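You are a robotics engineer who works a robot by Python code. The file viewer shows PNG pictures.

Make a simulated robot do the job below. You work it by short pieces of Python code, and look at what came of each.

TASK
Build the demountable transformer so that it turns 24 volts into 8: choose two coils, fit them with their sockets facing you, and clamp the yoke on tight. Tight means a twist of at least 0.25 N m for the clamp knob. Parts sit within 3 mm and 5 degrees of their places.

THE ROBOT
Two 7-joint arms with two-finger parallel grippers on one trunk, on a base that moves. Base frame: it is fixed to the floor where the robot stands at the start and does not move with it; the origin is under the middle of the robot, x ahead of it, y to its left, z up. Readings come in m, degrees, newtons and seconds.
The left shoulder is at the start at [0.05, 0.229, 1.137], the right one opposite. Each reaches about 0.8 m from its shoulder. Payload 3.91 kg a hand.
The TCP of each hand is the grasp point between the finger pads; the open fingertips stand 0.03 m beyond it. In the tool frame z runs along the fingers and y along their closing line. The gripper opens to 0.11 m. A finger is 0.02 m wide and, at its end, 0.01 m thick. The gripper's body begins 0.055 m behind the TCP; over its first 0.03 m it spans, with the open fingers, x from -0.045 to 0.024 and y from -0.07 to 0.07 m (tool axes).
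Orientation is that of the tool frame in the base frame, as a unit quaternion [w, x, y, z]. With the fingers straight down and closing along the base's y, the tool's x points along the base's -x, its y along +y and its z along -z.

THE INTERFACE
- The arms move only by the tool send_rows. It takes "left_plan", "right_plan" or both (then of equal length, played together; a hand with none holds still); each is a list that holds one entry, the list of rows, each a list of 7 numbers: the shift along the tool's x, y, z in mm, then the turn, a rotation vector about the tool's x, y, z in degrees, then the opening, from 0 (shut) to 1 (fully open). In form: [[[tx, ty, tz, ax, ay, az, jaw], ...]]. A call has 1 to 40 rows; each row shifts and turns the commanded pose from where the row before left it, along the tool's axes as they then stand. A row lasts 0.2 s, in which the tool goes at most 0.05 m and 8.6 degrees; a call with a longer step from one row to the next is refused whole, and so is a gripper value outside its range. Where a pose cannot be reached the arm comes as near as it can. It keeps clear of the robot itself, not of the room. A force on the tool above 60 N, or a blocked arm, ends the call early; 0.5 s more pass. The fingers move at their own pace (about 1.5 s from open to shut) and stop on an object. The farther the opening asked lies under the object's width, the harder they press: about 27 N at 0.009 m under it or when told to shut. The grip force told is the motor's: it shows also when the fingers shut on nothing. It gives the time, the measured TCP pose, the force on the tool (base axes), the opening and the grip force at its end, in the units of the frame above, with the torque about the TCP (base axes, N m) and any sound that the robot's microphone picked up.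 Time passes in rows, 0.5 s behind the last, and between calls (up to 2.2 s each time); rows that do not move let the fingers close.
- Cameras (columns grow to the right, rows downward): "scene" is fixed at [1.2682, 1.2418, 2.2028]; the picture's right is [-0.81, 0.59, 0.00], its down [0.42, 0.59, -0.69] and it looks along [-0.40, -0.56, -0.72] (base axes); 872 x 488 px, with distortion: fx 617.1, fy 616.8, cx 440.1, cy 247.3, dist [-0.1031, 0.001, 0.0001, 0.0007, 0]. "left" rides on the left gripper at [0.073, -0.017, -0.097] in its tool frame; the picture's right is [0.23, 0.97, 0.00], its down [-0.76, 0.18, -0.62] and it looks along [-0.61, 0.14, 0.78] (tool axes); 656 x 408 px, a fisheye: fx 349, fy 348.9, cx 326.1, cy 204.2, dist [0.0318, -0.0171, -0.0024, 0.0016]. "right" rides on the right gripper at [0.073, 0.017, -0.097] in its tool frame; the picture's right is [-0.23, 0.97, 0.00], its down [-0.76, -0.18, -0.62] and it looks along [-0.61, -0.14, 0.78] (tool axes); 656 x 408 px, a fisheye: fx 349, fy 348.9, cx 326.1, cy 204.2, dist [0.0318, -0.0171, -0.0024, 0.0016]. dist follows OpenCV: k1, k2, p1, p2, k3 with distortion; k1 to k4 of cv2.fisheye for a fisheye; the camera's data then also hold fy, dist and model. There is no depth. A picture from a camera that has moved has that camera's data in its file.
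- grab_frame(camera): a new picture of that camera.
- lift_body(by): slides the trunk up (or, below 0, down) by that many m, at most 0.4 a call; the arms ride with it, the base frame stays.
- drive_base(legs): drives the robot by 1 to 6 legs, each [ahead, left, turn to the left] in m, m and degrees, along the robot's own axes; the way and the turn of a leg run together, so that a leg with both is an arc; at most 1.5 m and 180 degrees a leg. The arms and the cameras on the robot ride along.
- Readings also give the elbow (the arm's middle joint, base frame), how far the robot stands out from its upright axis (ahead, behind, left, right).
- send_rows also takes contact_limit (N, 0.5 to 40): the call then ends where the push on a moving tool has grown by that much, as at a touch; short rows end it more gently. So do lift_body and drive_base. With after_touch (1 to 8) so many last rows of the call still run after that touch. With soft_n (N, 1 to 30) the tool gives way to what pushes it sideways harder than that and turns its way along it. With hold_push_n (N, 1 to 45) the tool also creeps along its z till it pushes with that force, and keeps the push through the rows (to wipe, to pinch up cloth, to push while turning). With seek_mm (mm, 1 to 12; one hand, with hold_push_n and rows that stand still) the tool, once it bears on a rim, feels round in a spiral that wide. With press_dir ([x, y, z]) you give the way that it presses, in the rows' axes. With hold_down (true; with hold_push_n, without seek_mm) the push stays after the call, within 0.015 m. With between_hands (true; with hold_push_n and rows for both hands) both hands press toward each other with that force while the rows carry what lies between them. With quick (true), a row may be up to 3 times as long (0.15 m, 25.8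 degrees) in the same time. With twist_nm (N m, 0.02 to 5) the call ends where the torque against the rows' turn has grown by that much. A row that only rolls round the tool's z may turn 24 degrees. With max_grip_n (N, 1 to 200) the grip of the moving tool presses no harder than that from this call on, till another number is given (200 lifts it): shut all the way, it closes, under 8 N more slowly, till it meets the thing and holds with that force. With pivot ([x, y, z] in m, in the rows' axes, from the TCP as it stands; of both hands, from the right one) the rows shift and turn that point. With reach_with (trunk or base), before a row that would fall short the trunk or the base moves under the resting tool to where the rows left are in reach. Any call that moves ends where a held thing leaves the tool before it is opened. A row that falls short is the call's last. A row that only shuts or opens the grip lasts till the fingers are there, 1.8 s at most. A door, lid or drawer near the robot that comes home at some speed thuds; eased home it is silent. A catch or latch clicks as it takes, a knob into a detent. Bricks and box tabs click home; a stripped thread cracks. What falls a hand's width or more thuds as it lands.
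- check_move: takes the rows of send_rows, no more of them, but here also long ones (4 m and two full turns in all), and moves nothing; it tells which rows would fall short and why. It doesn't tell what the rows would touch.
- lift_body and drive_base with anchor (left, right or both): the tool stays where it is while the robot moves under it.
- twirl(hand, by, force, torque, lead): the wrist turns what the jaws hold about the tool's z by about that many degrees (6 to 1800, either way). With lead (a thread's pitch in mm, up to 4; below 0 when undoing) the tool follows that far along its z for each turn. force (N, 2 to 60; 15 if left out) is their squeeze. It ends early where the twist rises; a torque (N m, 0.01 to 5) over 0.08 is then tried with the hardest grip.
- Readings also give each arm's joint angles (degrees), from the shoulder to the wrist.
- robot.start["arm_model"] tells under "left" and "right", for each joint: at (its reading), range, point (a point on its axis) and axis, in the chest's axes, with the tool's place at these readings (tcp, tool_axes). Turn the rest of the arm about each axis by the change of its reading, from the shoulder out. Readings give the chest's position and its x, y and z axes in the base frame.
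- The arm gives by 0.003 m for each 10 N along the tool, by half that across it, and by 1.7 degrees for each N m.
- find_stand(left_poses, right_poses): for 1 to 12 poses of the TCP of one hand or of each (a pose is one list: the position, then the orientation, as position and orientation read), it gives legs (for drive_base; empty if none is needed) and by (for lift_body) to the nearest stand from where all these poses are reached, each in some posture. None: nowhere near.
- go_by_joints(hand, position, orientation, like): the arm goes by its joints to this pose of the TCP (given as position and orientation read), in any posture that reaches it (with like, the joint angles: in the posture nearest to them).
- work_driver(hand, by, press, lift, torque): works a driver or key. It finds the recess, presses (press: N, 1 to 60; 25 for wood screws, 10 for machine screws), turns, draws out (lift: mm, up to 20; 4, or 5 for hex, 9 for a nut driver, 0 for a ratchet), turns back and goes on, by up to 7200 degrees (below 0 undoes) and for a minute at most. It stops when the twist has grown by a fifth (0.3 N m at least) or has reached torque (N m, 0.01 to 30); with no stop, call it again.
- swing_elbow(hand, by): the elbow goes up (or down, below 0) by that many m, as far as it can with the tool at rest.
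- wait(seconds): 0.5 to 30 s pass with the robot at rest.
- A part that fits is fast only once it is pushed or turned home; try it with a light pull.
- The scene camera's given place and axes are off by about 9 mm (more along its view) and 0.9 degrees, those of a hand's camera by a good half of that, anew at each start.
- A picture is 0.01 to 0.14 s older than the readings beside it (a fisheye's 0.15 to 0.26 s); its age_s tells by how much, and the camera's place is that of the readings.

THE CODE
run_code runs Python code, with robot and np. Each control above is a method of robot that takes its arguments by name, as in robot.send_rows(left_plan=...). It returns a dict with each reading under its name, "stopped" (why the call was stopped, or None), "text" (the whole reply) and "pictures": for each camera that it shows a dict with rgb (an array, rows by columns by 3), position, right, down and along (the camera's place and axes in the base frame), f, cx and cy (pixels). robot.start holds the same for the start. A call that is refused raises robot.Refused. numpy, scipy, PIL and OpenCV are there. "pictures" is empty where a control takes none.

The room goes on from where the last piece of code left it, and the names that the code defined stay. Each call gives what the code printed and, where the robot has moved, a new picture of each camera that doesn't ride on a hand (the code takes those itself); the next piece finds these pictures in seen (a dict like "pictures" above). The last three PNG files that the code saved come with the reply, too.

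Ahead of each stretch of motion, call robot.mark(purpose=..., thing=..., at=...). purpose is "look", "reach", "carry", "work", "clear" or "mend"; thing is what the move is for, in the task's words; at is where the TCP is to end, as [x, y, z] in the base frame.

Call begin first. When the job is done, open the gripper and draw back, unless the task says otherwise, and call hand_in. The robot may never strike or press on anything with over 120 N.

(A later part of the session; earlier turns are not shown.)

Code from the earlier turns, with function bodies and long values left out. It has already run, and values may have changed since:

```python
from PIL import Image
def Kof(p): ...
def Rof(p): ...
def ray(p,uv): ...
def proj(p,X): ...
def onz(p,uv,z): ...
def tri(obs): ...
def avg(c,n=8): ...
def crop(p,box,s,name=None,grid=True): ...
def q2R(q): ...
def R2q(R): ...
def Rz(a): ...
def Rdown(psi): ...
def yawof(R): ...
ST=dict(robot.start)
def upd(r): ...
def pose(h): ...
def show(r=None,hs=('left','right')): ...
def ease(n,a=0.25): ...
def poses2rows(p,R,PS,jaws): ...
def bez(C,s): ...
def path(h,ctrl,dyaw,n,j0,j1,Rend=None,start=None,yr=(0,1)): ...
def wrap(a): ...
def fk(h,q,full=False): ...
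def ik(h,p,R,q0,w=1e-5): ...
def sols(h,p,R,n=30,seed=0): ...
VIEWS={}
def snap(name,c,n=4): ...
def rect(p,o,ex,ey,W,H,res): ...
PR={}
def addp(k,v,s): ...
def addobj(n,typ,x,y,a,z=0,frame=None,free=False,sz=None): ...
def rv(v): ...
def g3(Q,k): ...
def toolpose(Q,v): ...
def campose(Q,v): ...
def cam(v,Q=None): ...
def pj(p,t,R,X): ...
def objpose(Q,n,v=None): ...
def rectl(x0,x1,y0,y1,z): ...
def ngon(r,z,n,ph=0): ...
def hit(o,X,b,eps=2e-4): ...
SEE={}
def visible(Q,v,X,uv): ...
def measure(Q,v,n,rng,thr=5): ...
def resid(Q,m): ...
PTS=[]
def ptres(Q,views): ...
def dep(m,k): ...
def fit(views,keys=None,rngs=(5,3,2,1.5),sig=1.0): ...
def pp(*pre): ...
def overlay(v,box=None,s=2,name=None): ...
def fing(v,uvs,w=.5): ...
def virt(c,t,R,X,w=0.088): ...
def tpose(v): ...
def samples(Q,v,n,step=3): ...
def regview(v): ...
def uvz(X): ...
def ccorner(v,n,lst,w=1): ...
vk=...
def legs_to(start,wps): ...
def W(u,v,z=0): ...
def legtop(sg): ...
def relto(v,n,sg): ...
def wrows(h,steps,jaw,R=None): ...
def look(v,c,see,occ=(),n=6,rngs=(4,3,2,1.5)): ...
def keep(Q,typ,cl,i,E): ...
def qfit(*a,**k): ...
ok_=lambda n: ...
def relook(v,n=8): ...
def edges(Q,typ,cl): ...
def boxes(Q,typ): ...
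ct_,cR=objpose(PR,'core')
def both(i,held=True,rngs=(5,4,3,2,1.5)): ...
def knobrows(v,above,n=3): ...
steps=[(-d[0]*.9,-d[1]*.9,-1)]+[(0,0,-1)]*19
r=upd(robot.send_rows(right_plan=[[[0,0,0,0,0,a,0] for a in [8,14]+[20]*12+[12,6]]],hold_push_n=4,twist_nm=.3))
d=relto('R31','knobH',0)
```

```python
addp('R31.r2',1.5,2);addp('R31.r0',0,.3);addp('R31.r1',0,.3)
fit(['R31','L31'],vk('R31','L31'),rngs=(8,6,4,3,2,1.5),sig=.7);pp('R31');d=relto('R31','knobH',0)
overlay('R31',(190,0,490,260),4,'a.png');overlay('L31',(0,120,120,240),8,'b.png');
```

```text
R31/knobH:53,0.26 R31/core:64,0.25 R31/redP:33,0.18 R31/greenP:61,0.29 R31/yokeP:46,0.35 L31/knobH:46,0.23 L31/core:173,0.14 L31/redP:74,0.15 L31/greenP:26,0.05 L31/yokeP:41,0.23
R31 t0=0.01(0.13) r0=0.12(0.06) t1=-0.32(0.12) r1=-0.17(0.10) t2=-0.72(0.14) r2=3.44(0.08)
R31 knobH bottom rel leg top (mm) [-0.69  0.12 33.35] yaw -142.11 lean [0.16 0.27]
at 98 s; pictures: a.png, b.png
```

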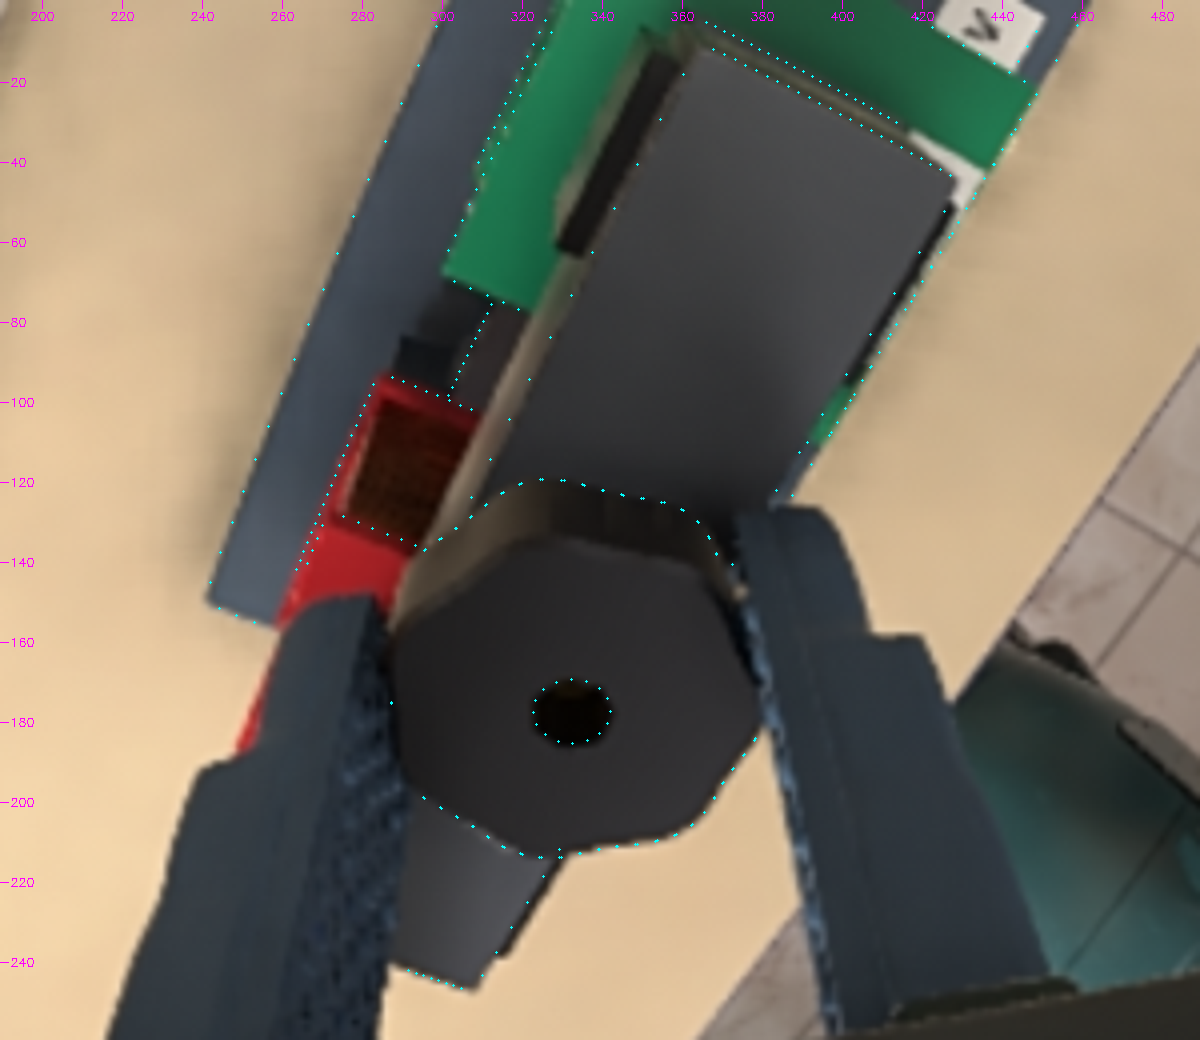

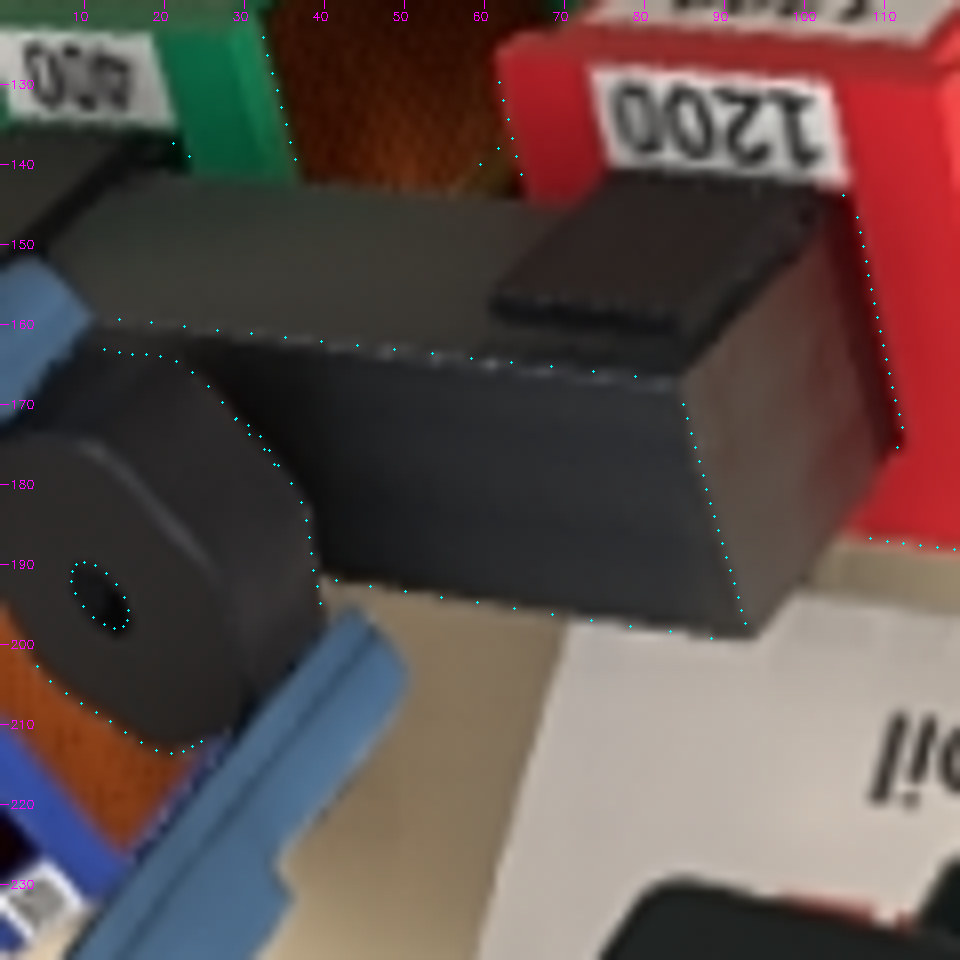

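```python
R=pose('right')[1];s=R.T@np.array([0,-1.1,.8])
r=upd(robot.send_rows(right_plan=[[[float(s[0]),float(s[1]),float(s[2]),0,0,6,0]]]));show(r,['right'])
r=upd(robot.twirl(hand='right',by=1800,force=20,torque=0.4,lead=1.25));print(r['text']);show(r,['right'])
both(32,held=False)
overlay('R32',(190,0,490,260),4,'a.png');overlay('L32',(0,120,120,240),8,'b.png');
```

```text
stopped: None t 98.9
right [0.7085 0.4156 0.9778] yaw 44.16 z [-0.0041 -0.006  -1.    ] F [-0.4, -4.1, 0.5] T [-0.02, 0.03, 0.02] w 0.0379 27.1 [115.0, 22.3, -110.3, 114.7, -72.6, 72.1, 149.0]
time: 155.2
left_position: [0.9062, 0.5477, 1.0184]
left_orientation: [0.0, 0.632, 0.775, -0.002]
left_contact_force: [-1.0, 0.5, -0.1]
left_mean force: [-0.04, 0.06, 0.13]
left_ft_torque: [-0.01, -0.01, -0.03]
left_gripper_width: 0.0746
left_grasp_force: 0.1
left_joint angles: [108.1, 56.4, -91.8, 137.5, 106.5, -91.4, 75.2]
left_elbow: [1.1674, 0.6988, 1.1943]
right_position: [0.7108, 0.4165, 0.9739]
right_orientation: [0.003, 0.999, 0.039, -0.004]
right_contact_force: [-0.7, 0.0, -1.0]
right_mean force: [-0.01, 0.2, -0.12]
right_ft_torque: [-0.01, -0.02, -0.06]
right_gripper_width: 0.0583
right_grasp_force: 0.1
right_joint angles: [111.4, 22.8, -107.2, 114.6, -75.4, 75.0, 10.0]
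right_elbow: [0.427, 0.3622, 1.2402]
trunk travel left (down, up): [-0.357, 0.146]
robot x, y, heading: [0.6404, 0.7785, -72.4]
stands out: [0.421, 0.295, 0.535, 0.393]
chest position: [0.6435, 0.7738, 1.1376]
chest axes: [[0.3023, -0.9532, 0.0], [0.9532, 0.3023, 0.0], [0.0, 0.0, 1.0]]
fingers rolled: 1173.0
strokes: 9
stopped: the twist at the wrist rose to the torque asked for
stopped: the twist at the wrist rose to the torque asked for t 155.2
right [0.7108 0.4165 0.9739] yaw -175.53 z [-0.0078 -0.0063 -0.9999] F [-0.7, 0.0, -1.0] T [-0.01, -0.02, -0.06] w 0.0583 0.1 [111.4, 22.8, -107.2, 114.6, -75.4, 75.0, 10.0]
R32/core:52,0.26 R32/redP:58,0.28 R32/greenP:34,0.08 R32/yokeP:68,0.53 L32/core:182,0.15 L32/redP:74,0.16 L32/greenP:26,0.11 L32/yokeP:36,0.21
R32 t0=-0.95(0.14) r0=-0.09(0.05) t1=-0.91(0.10) r1=-0.00(0.09) t2=-0.57(0.15) r2=0.02(0.06)
L32 t0=-0.75(0.26) r0=0.05(0.09) t1=0.03(0.40) r1=-0.05(0.05) t2=0.51(0.28) r2=-0.15(0.06)
at 155 s; pictures: scene, a.png, b.png
```

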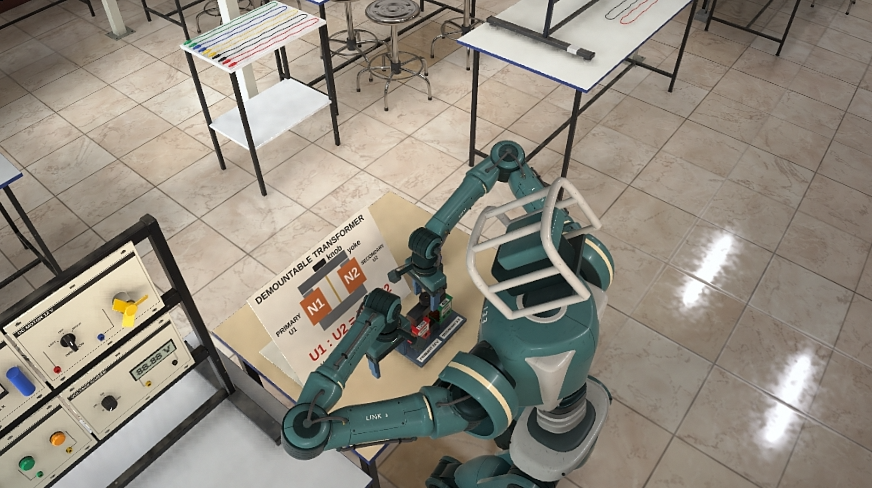

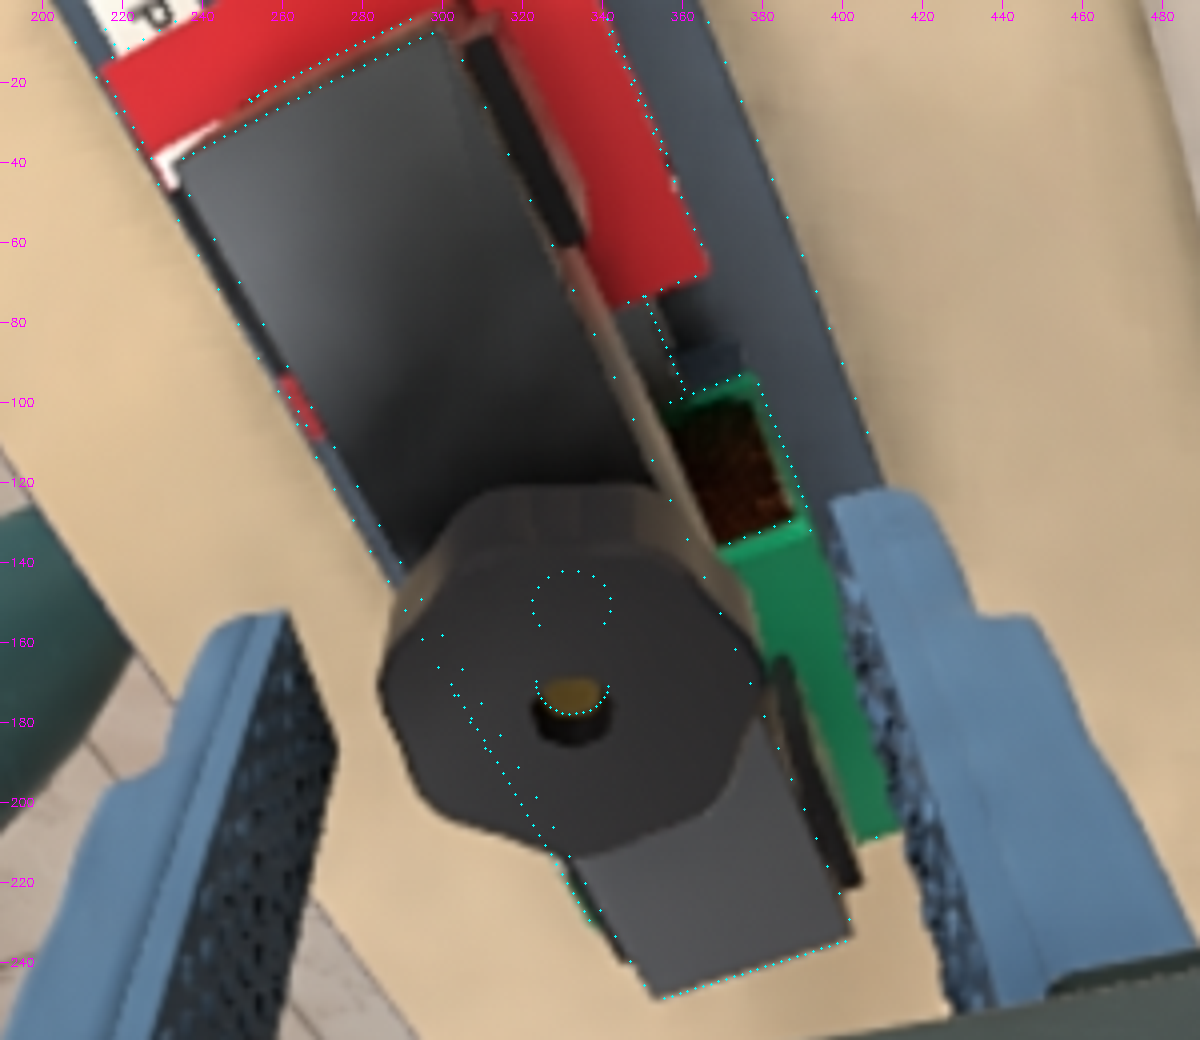

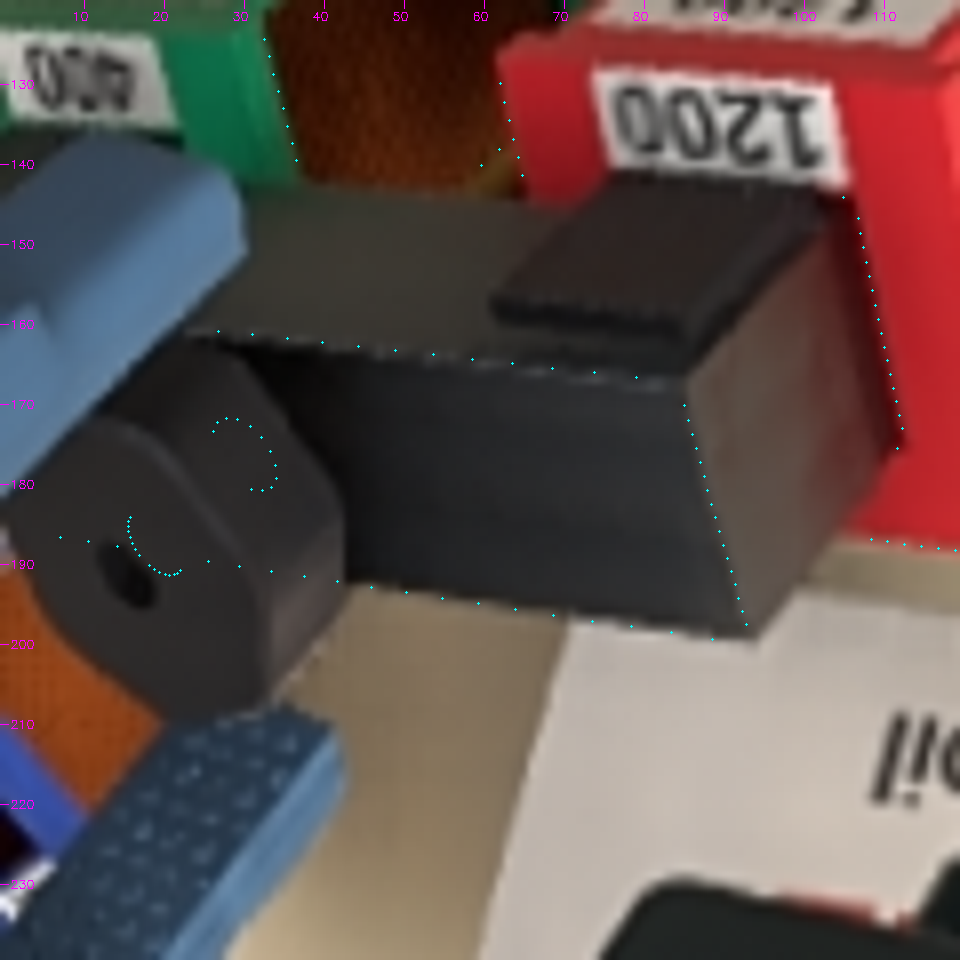

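```python
ct_,cR=objpose(PR,'core');Xk=onz(cam('R32'),[(333,213.5)],ct_[2]+.159)[0]
addobj('knobP','knob',ct_[0],ct_[1],np.degrees(np.arctan2(Xk[1]-ct_[1],Xk[0]-ct_[0])),z=.14,free=True)
for v in['R32','L32']: SEE[v]=['knobP','core','redP','greenP','yokeP']
PTS.append(('L32','knobP',lambda Q:(0,0,Q['kH']),np.array((15.4,191)),1.5));PTS.append(('R32','knobP',lambda Q:(0,0,Q['kH']),np.array((332.5,177.3)),1.5))
vs=['R32','L32','R30','R28','L28','L24','R31']
fit(vs,vk(*vs)+ok_('knobP')+ok_('yokeP')+ok_('redP')+ok_('greenP'),rngs=(4,3,2,1.5),sig=.7)
dk=relto('R32','knobP',0);dy=relto('R32','yokeP',0);relto('R32','redP',1);relto('R32','greenP',-1);print('gap knob-yoke mm',dk[2]-dy[2]-PR['yH']*1000)
for v in['R30','R31']: relto(v,'knobH',0)
print('fingertips above yoke',(tpose('R32')[0][2]-PR['fz']-objpose(PR,'yokeP')[0][2]-PR['yH'])*1000)
overlay('R32',(190,0,490,260),4,'a.png');overlay('L32',(0,120,120,240),8,'b.png');
```

```text
R32/knobP:61,0.20 R32/core:36,0.17 R32/redP:43,0.35 R32/greenP:35,0.09 R32/yokeP:71,0.25 L32/knobP:49,0.29 L32/core:174,0.13 L32/redP:74,0.12 L32/greenP:25,0.15 L32/yokeP:34,0.26 R30/knobH:56,0.28 R30/core:128,0.12 R30/redP:45,0.18 R30/greenP:48,0.08 R30/yokeP:43,0.36 R28/knobH:52,0.29 R28/core:121,0.09 R28/redP:41,0.32 R28/greenP:45,0.07 R28/yokeP:52,0.44 L28/knobH:13,0.20 L28/core:173,0.13 L28/redP:74,0.13 L28/greenP:25,0.16 L28/yokeP:53,0.17 L24/core:199,0.13 L24/redP:85,0.13 L24/greenP:27,0.14 L24/yokeP:67,0.20 R31/knobH:52,0.24 R31/core:60,0.14 R31/redP:32,0.16 R31/greenP:63,0.24 R31/yokeP:46,0.08
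R32 knobP bottom rel leg top (mm) [ 0.52  0.22 29.62] yaw 157.67 lean [-0.48  0.48]
R32 yokeP bottom rel leg top (mm) [ 1.23 -0.19 -2.95] yaw 0.3 lean [0. 0.]
R32 redP bottom rel leg top (mm) [  0.62  -0.24 -68.51] yaw 90.04 lean [0. 0.]
R32 greenP bottom rel leg top (mm) [  0.78   0.3  -68.5 ] yaw 90.08 lean [0. 0.]
gap knob-yoke mm 0.7281457593592009
R30 knobH bottom rel leg top (mm) [-0.01  0.27 34.63] yaw 133.89 lean [ 0.1  -0.02]
R31 knobH bottom rel leg top (mm) [-0.17  0.06 33.84] yaw -142.0 lean [0.37 0.25]
fingertips above yoke 4.812744521779051
at 155 s; pictures: a.png, b.png
```

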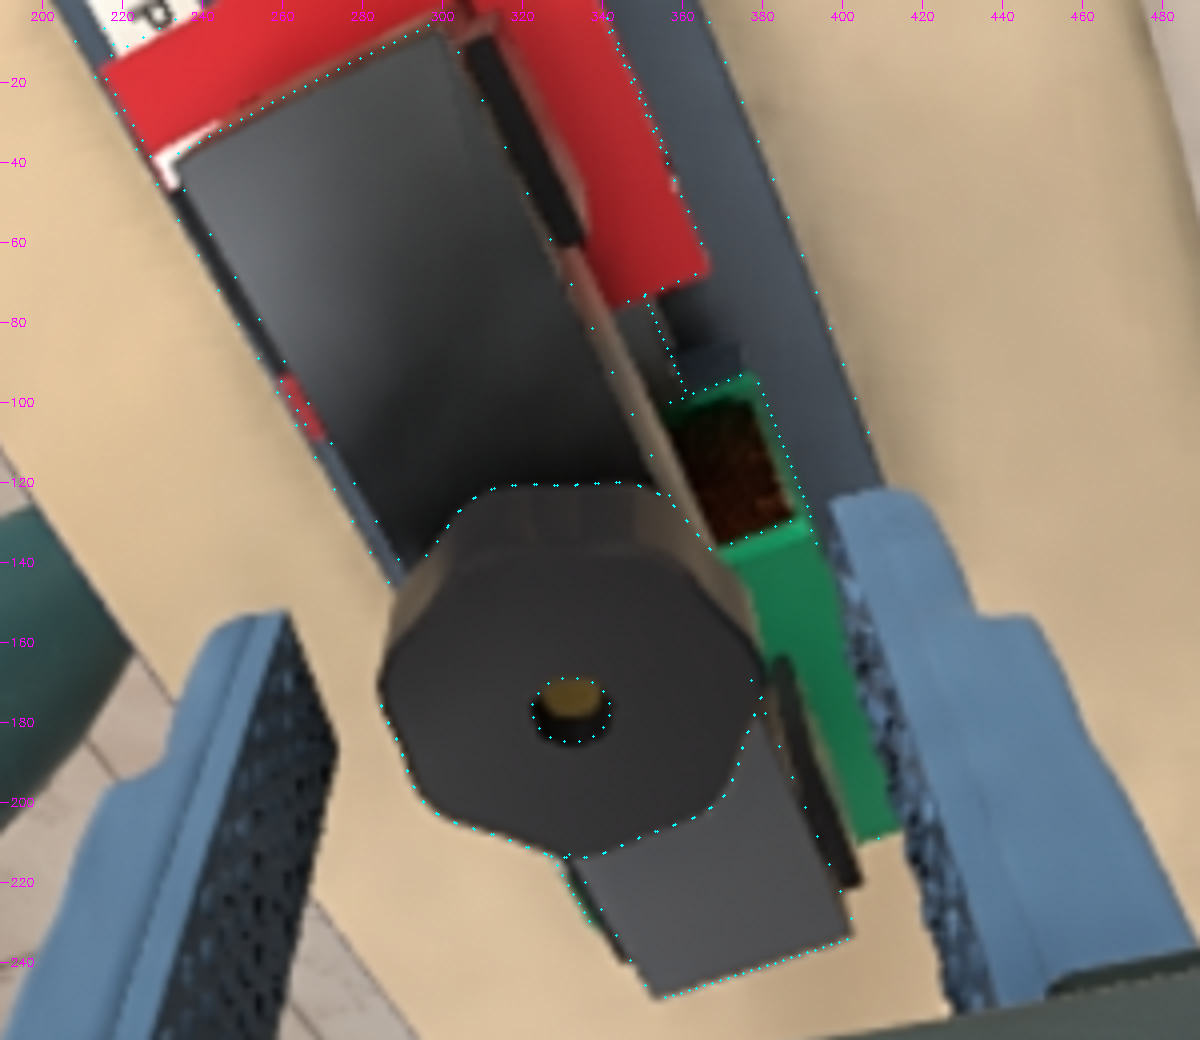

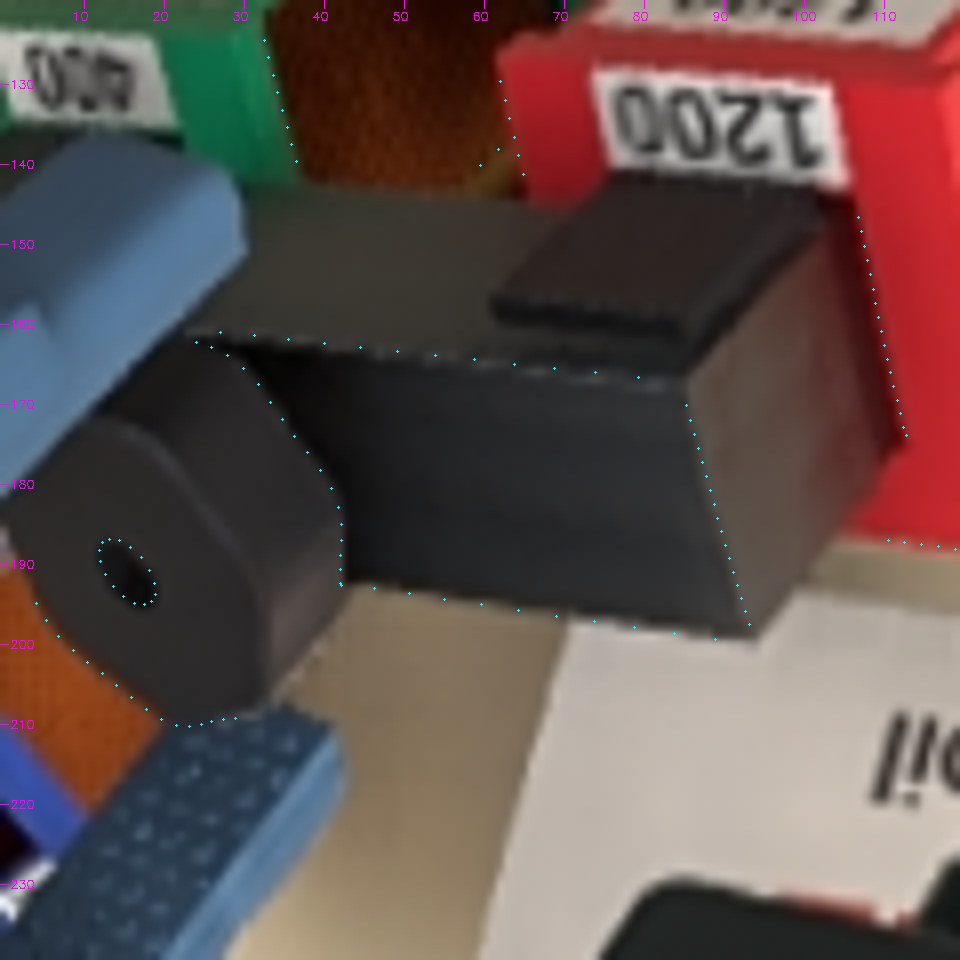

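```python
p0,_=pose('right');tg=W(.20,.05,1.07);j=ST['right_gripper_width']/.11
rr,_=path('right',[p0+[0,0,.07],p0+[0,0,.10],tg],0,10,j,.9)
t=robot.check_move(right_plan=[rr])['text'];print(t)
if t.startswith('every'):
    robot.mark(purpose='clear',thing='clamp knob',at=list(tg))
    r=upd(robot.send_rows(right_plan=[rr]));show(r)
snap('L33','left');snap('S33','scene',8);snap('R33','right')
crop(VIEWS['L33'],(0,20,260,240),4,'a.png',False)
Image.fromarray(np.hstack([crop(VIEWS[v],(340,180,520,390),4,None,False) for v in['S0','S33']])).save('b.png')
```

```text
every row is in reach
stopped: None t 157.6
left [0.9062 0.5477 1.0184] yaw -78.39 z [-0.0028 -0.0003 -1.    ] F [-0.1, 0.5, -0.3] T [-0.03, 0.0, 0.01] w 0.0746 0.1 [108.1, 56.4, -91.8, 137.5, 106.6, -91.4, 75.1]
right [0.5168 0.4398 1.0717] yaw -175.53 z [ 0.008   0.0003 -1.    ] F [-0.1, 0.9, 0.0] T [0.0, 0.0, 0.01] w 0.0975 0.1 [125.8, 64.9, -98.0, 137.0, -61.9, 95.3, -4.4]
at 158 s; pictures: scene, a.png, b.png
```

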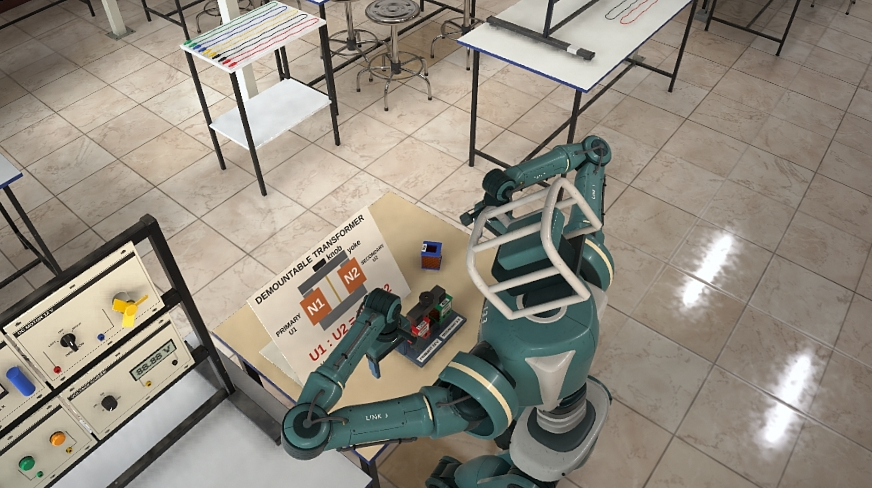

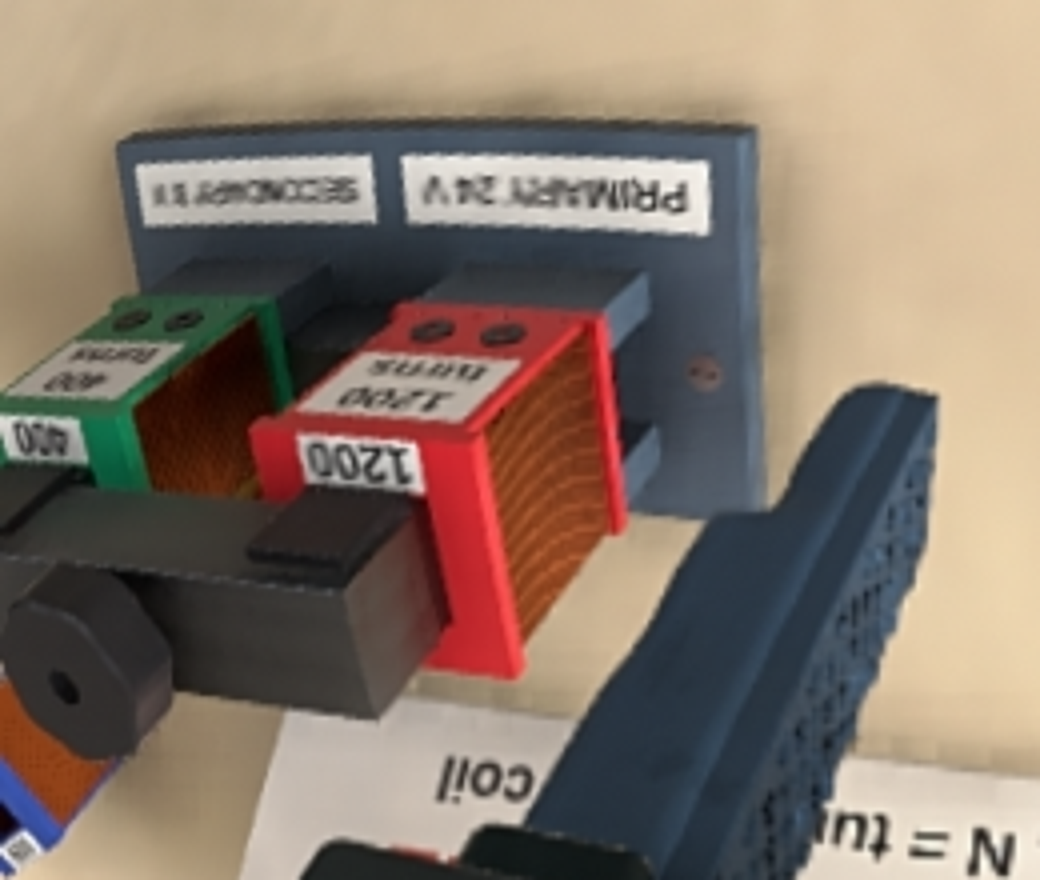

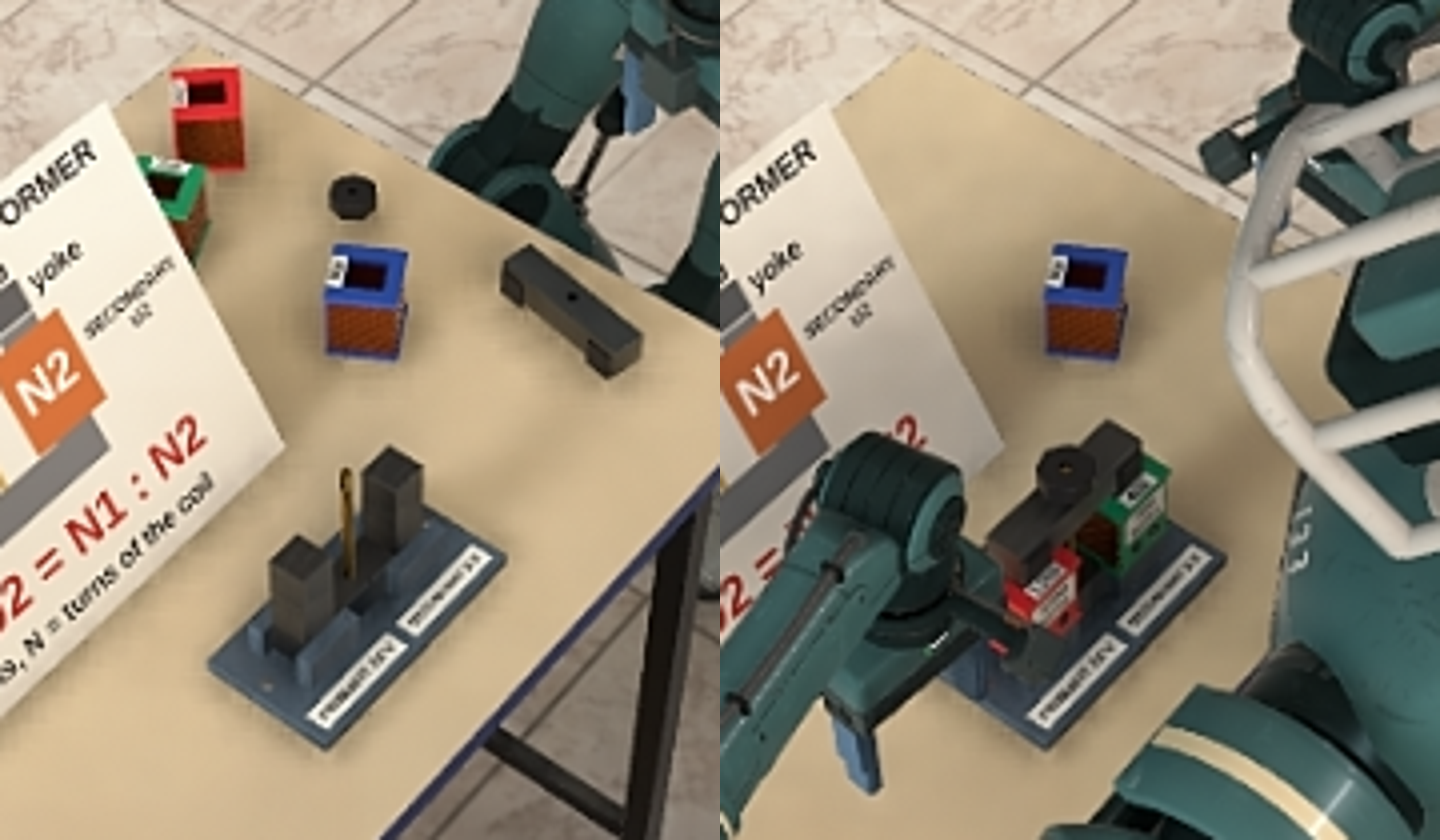

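Request:
hand_in()

```text
Handed in.
```

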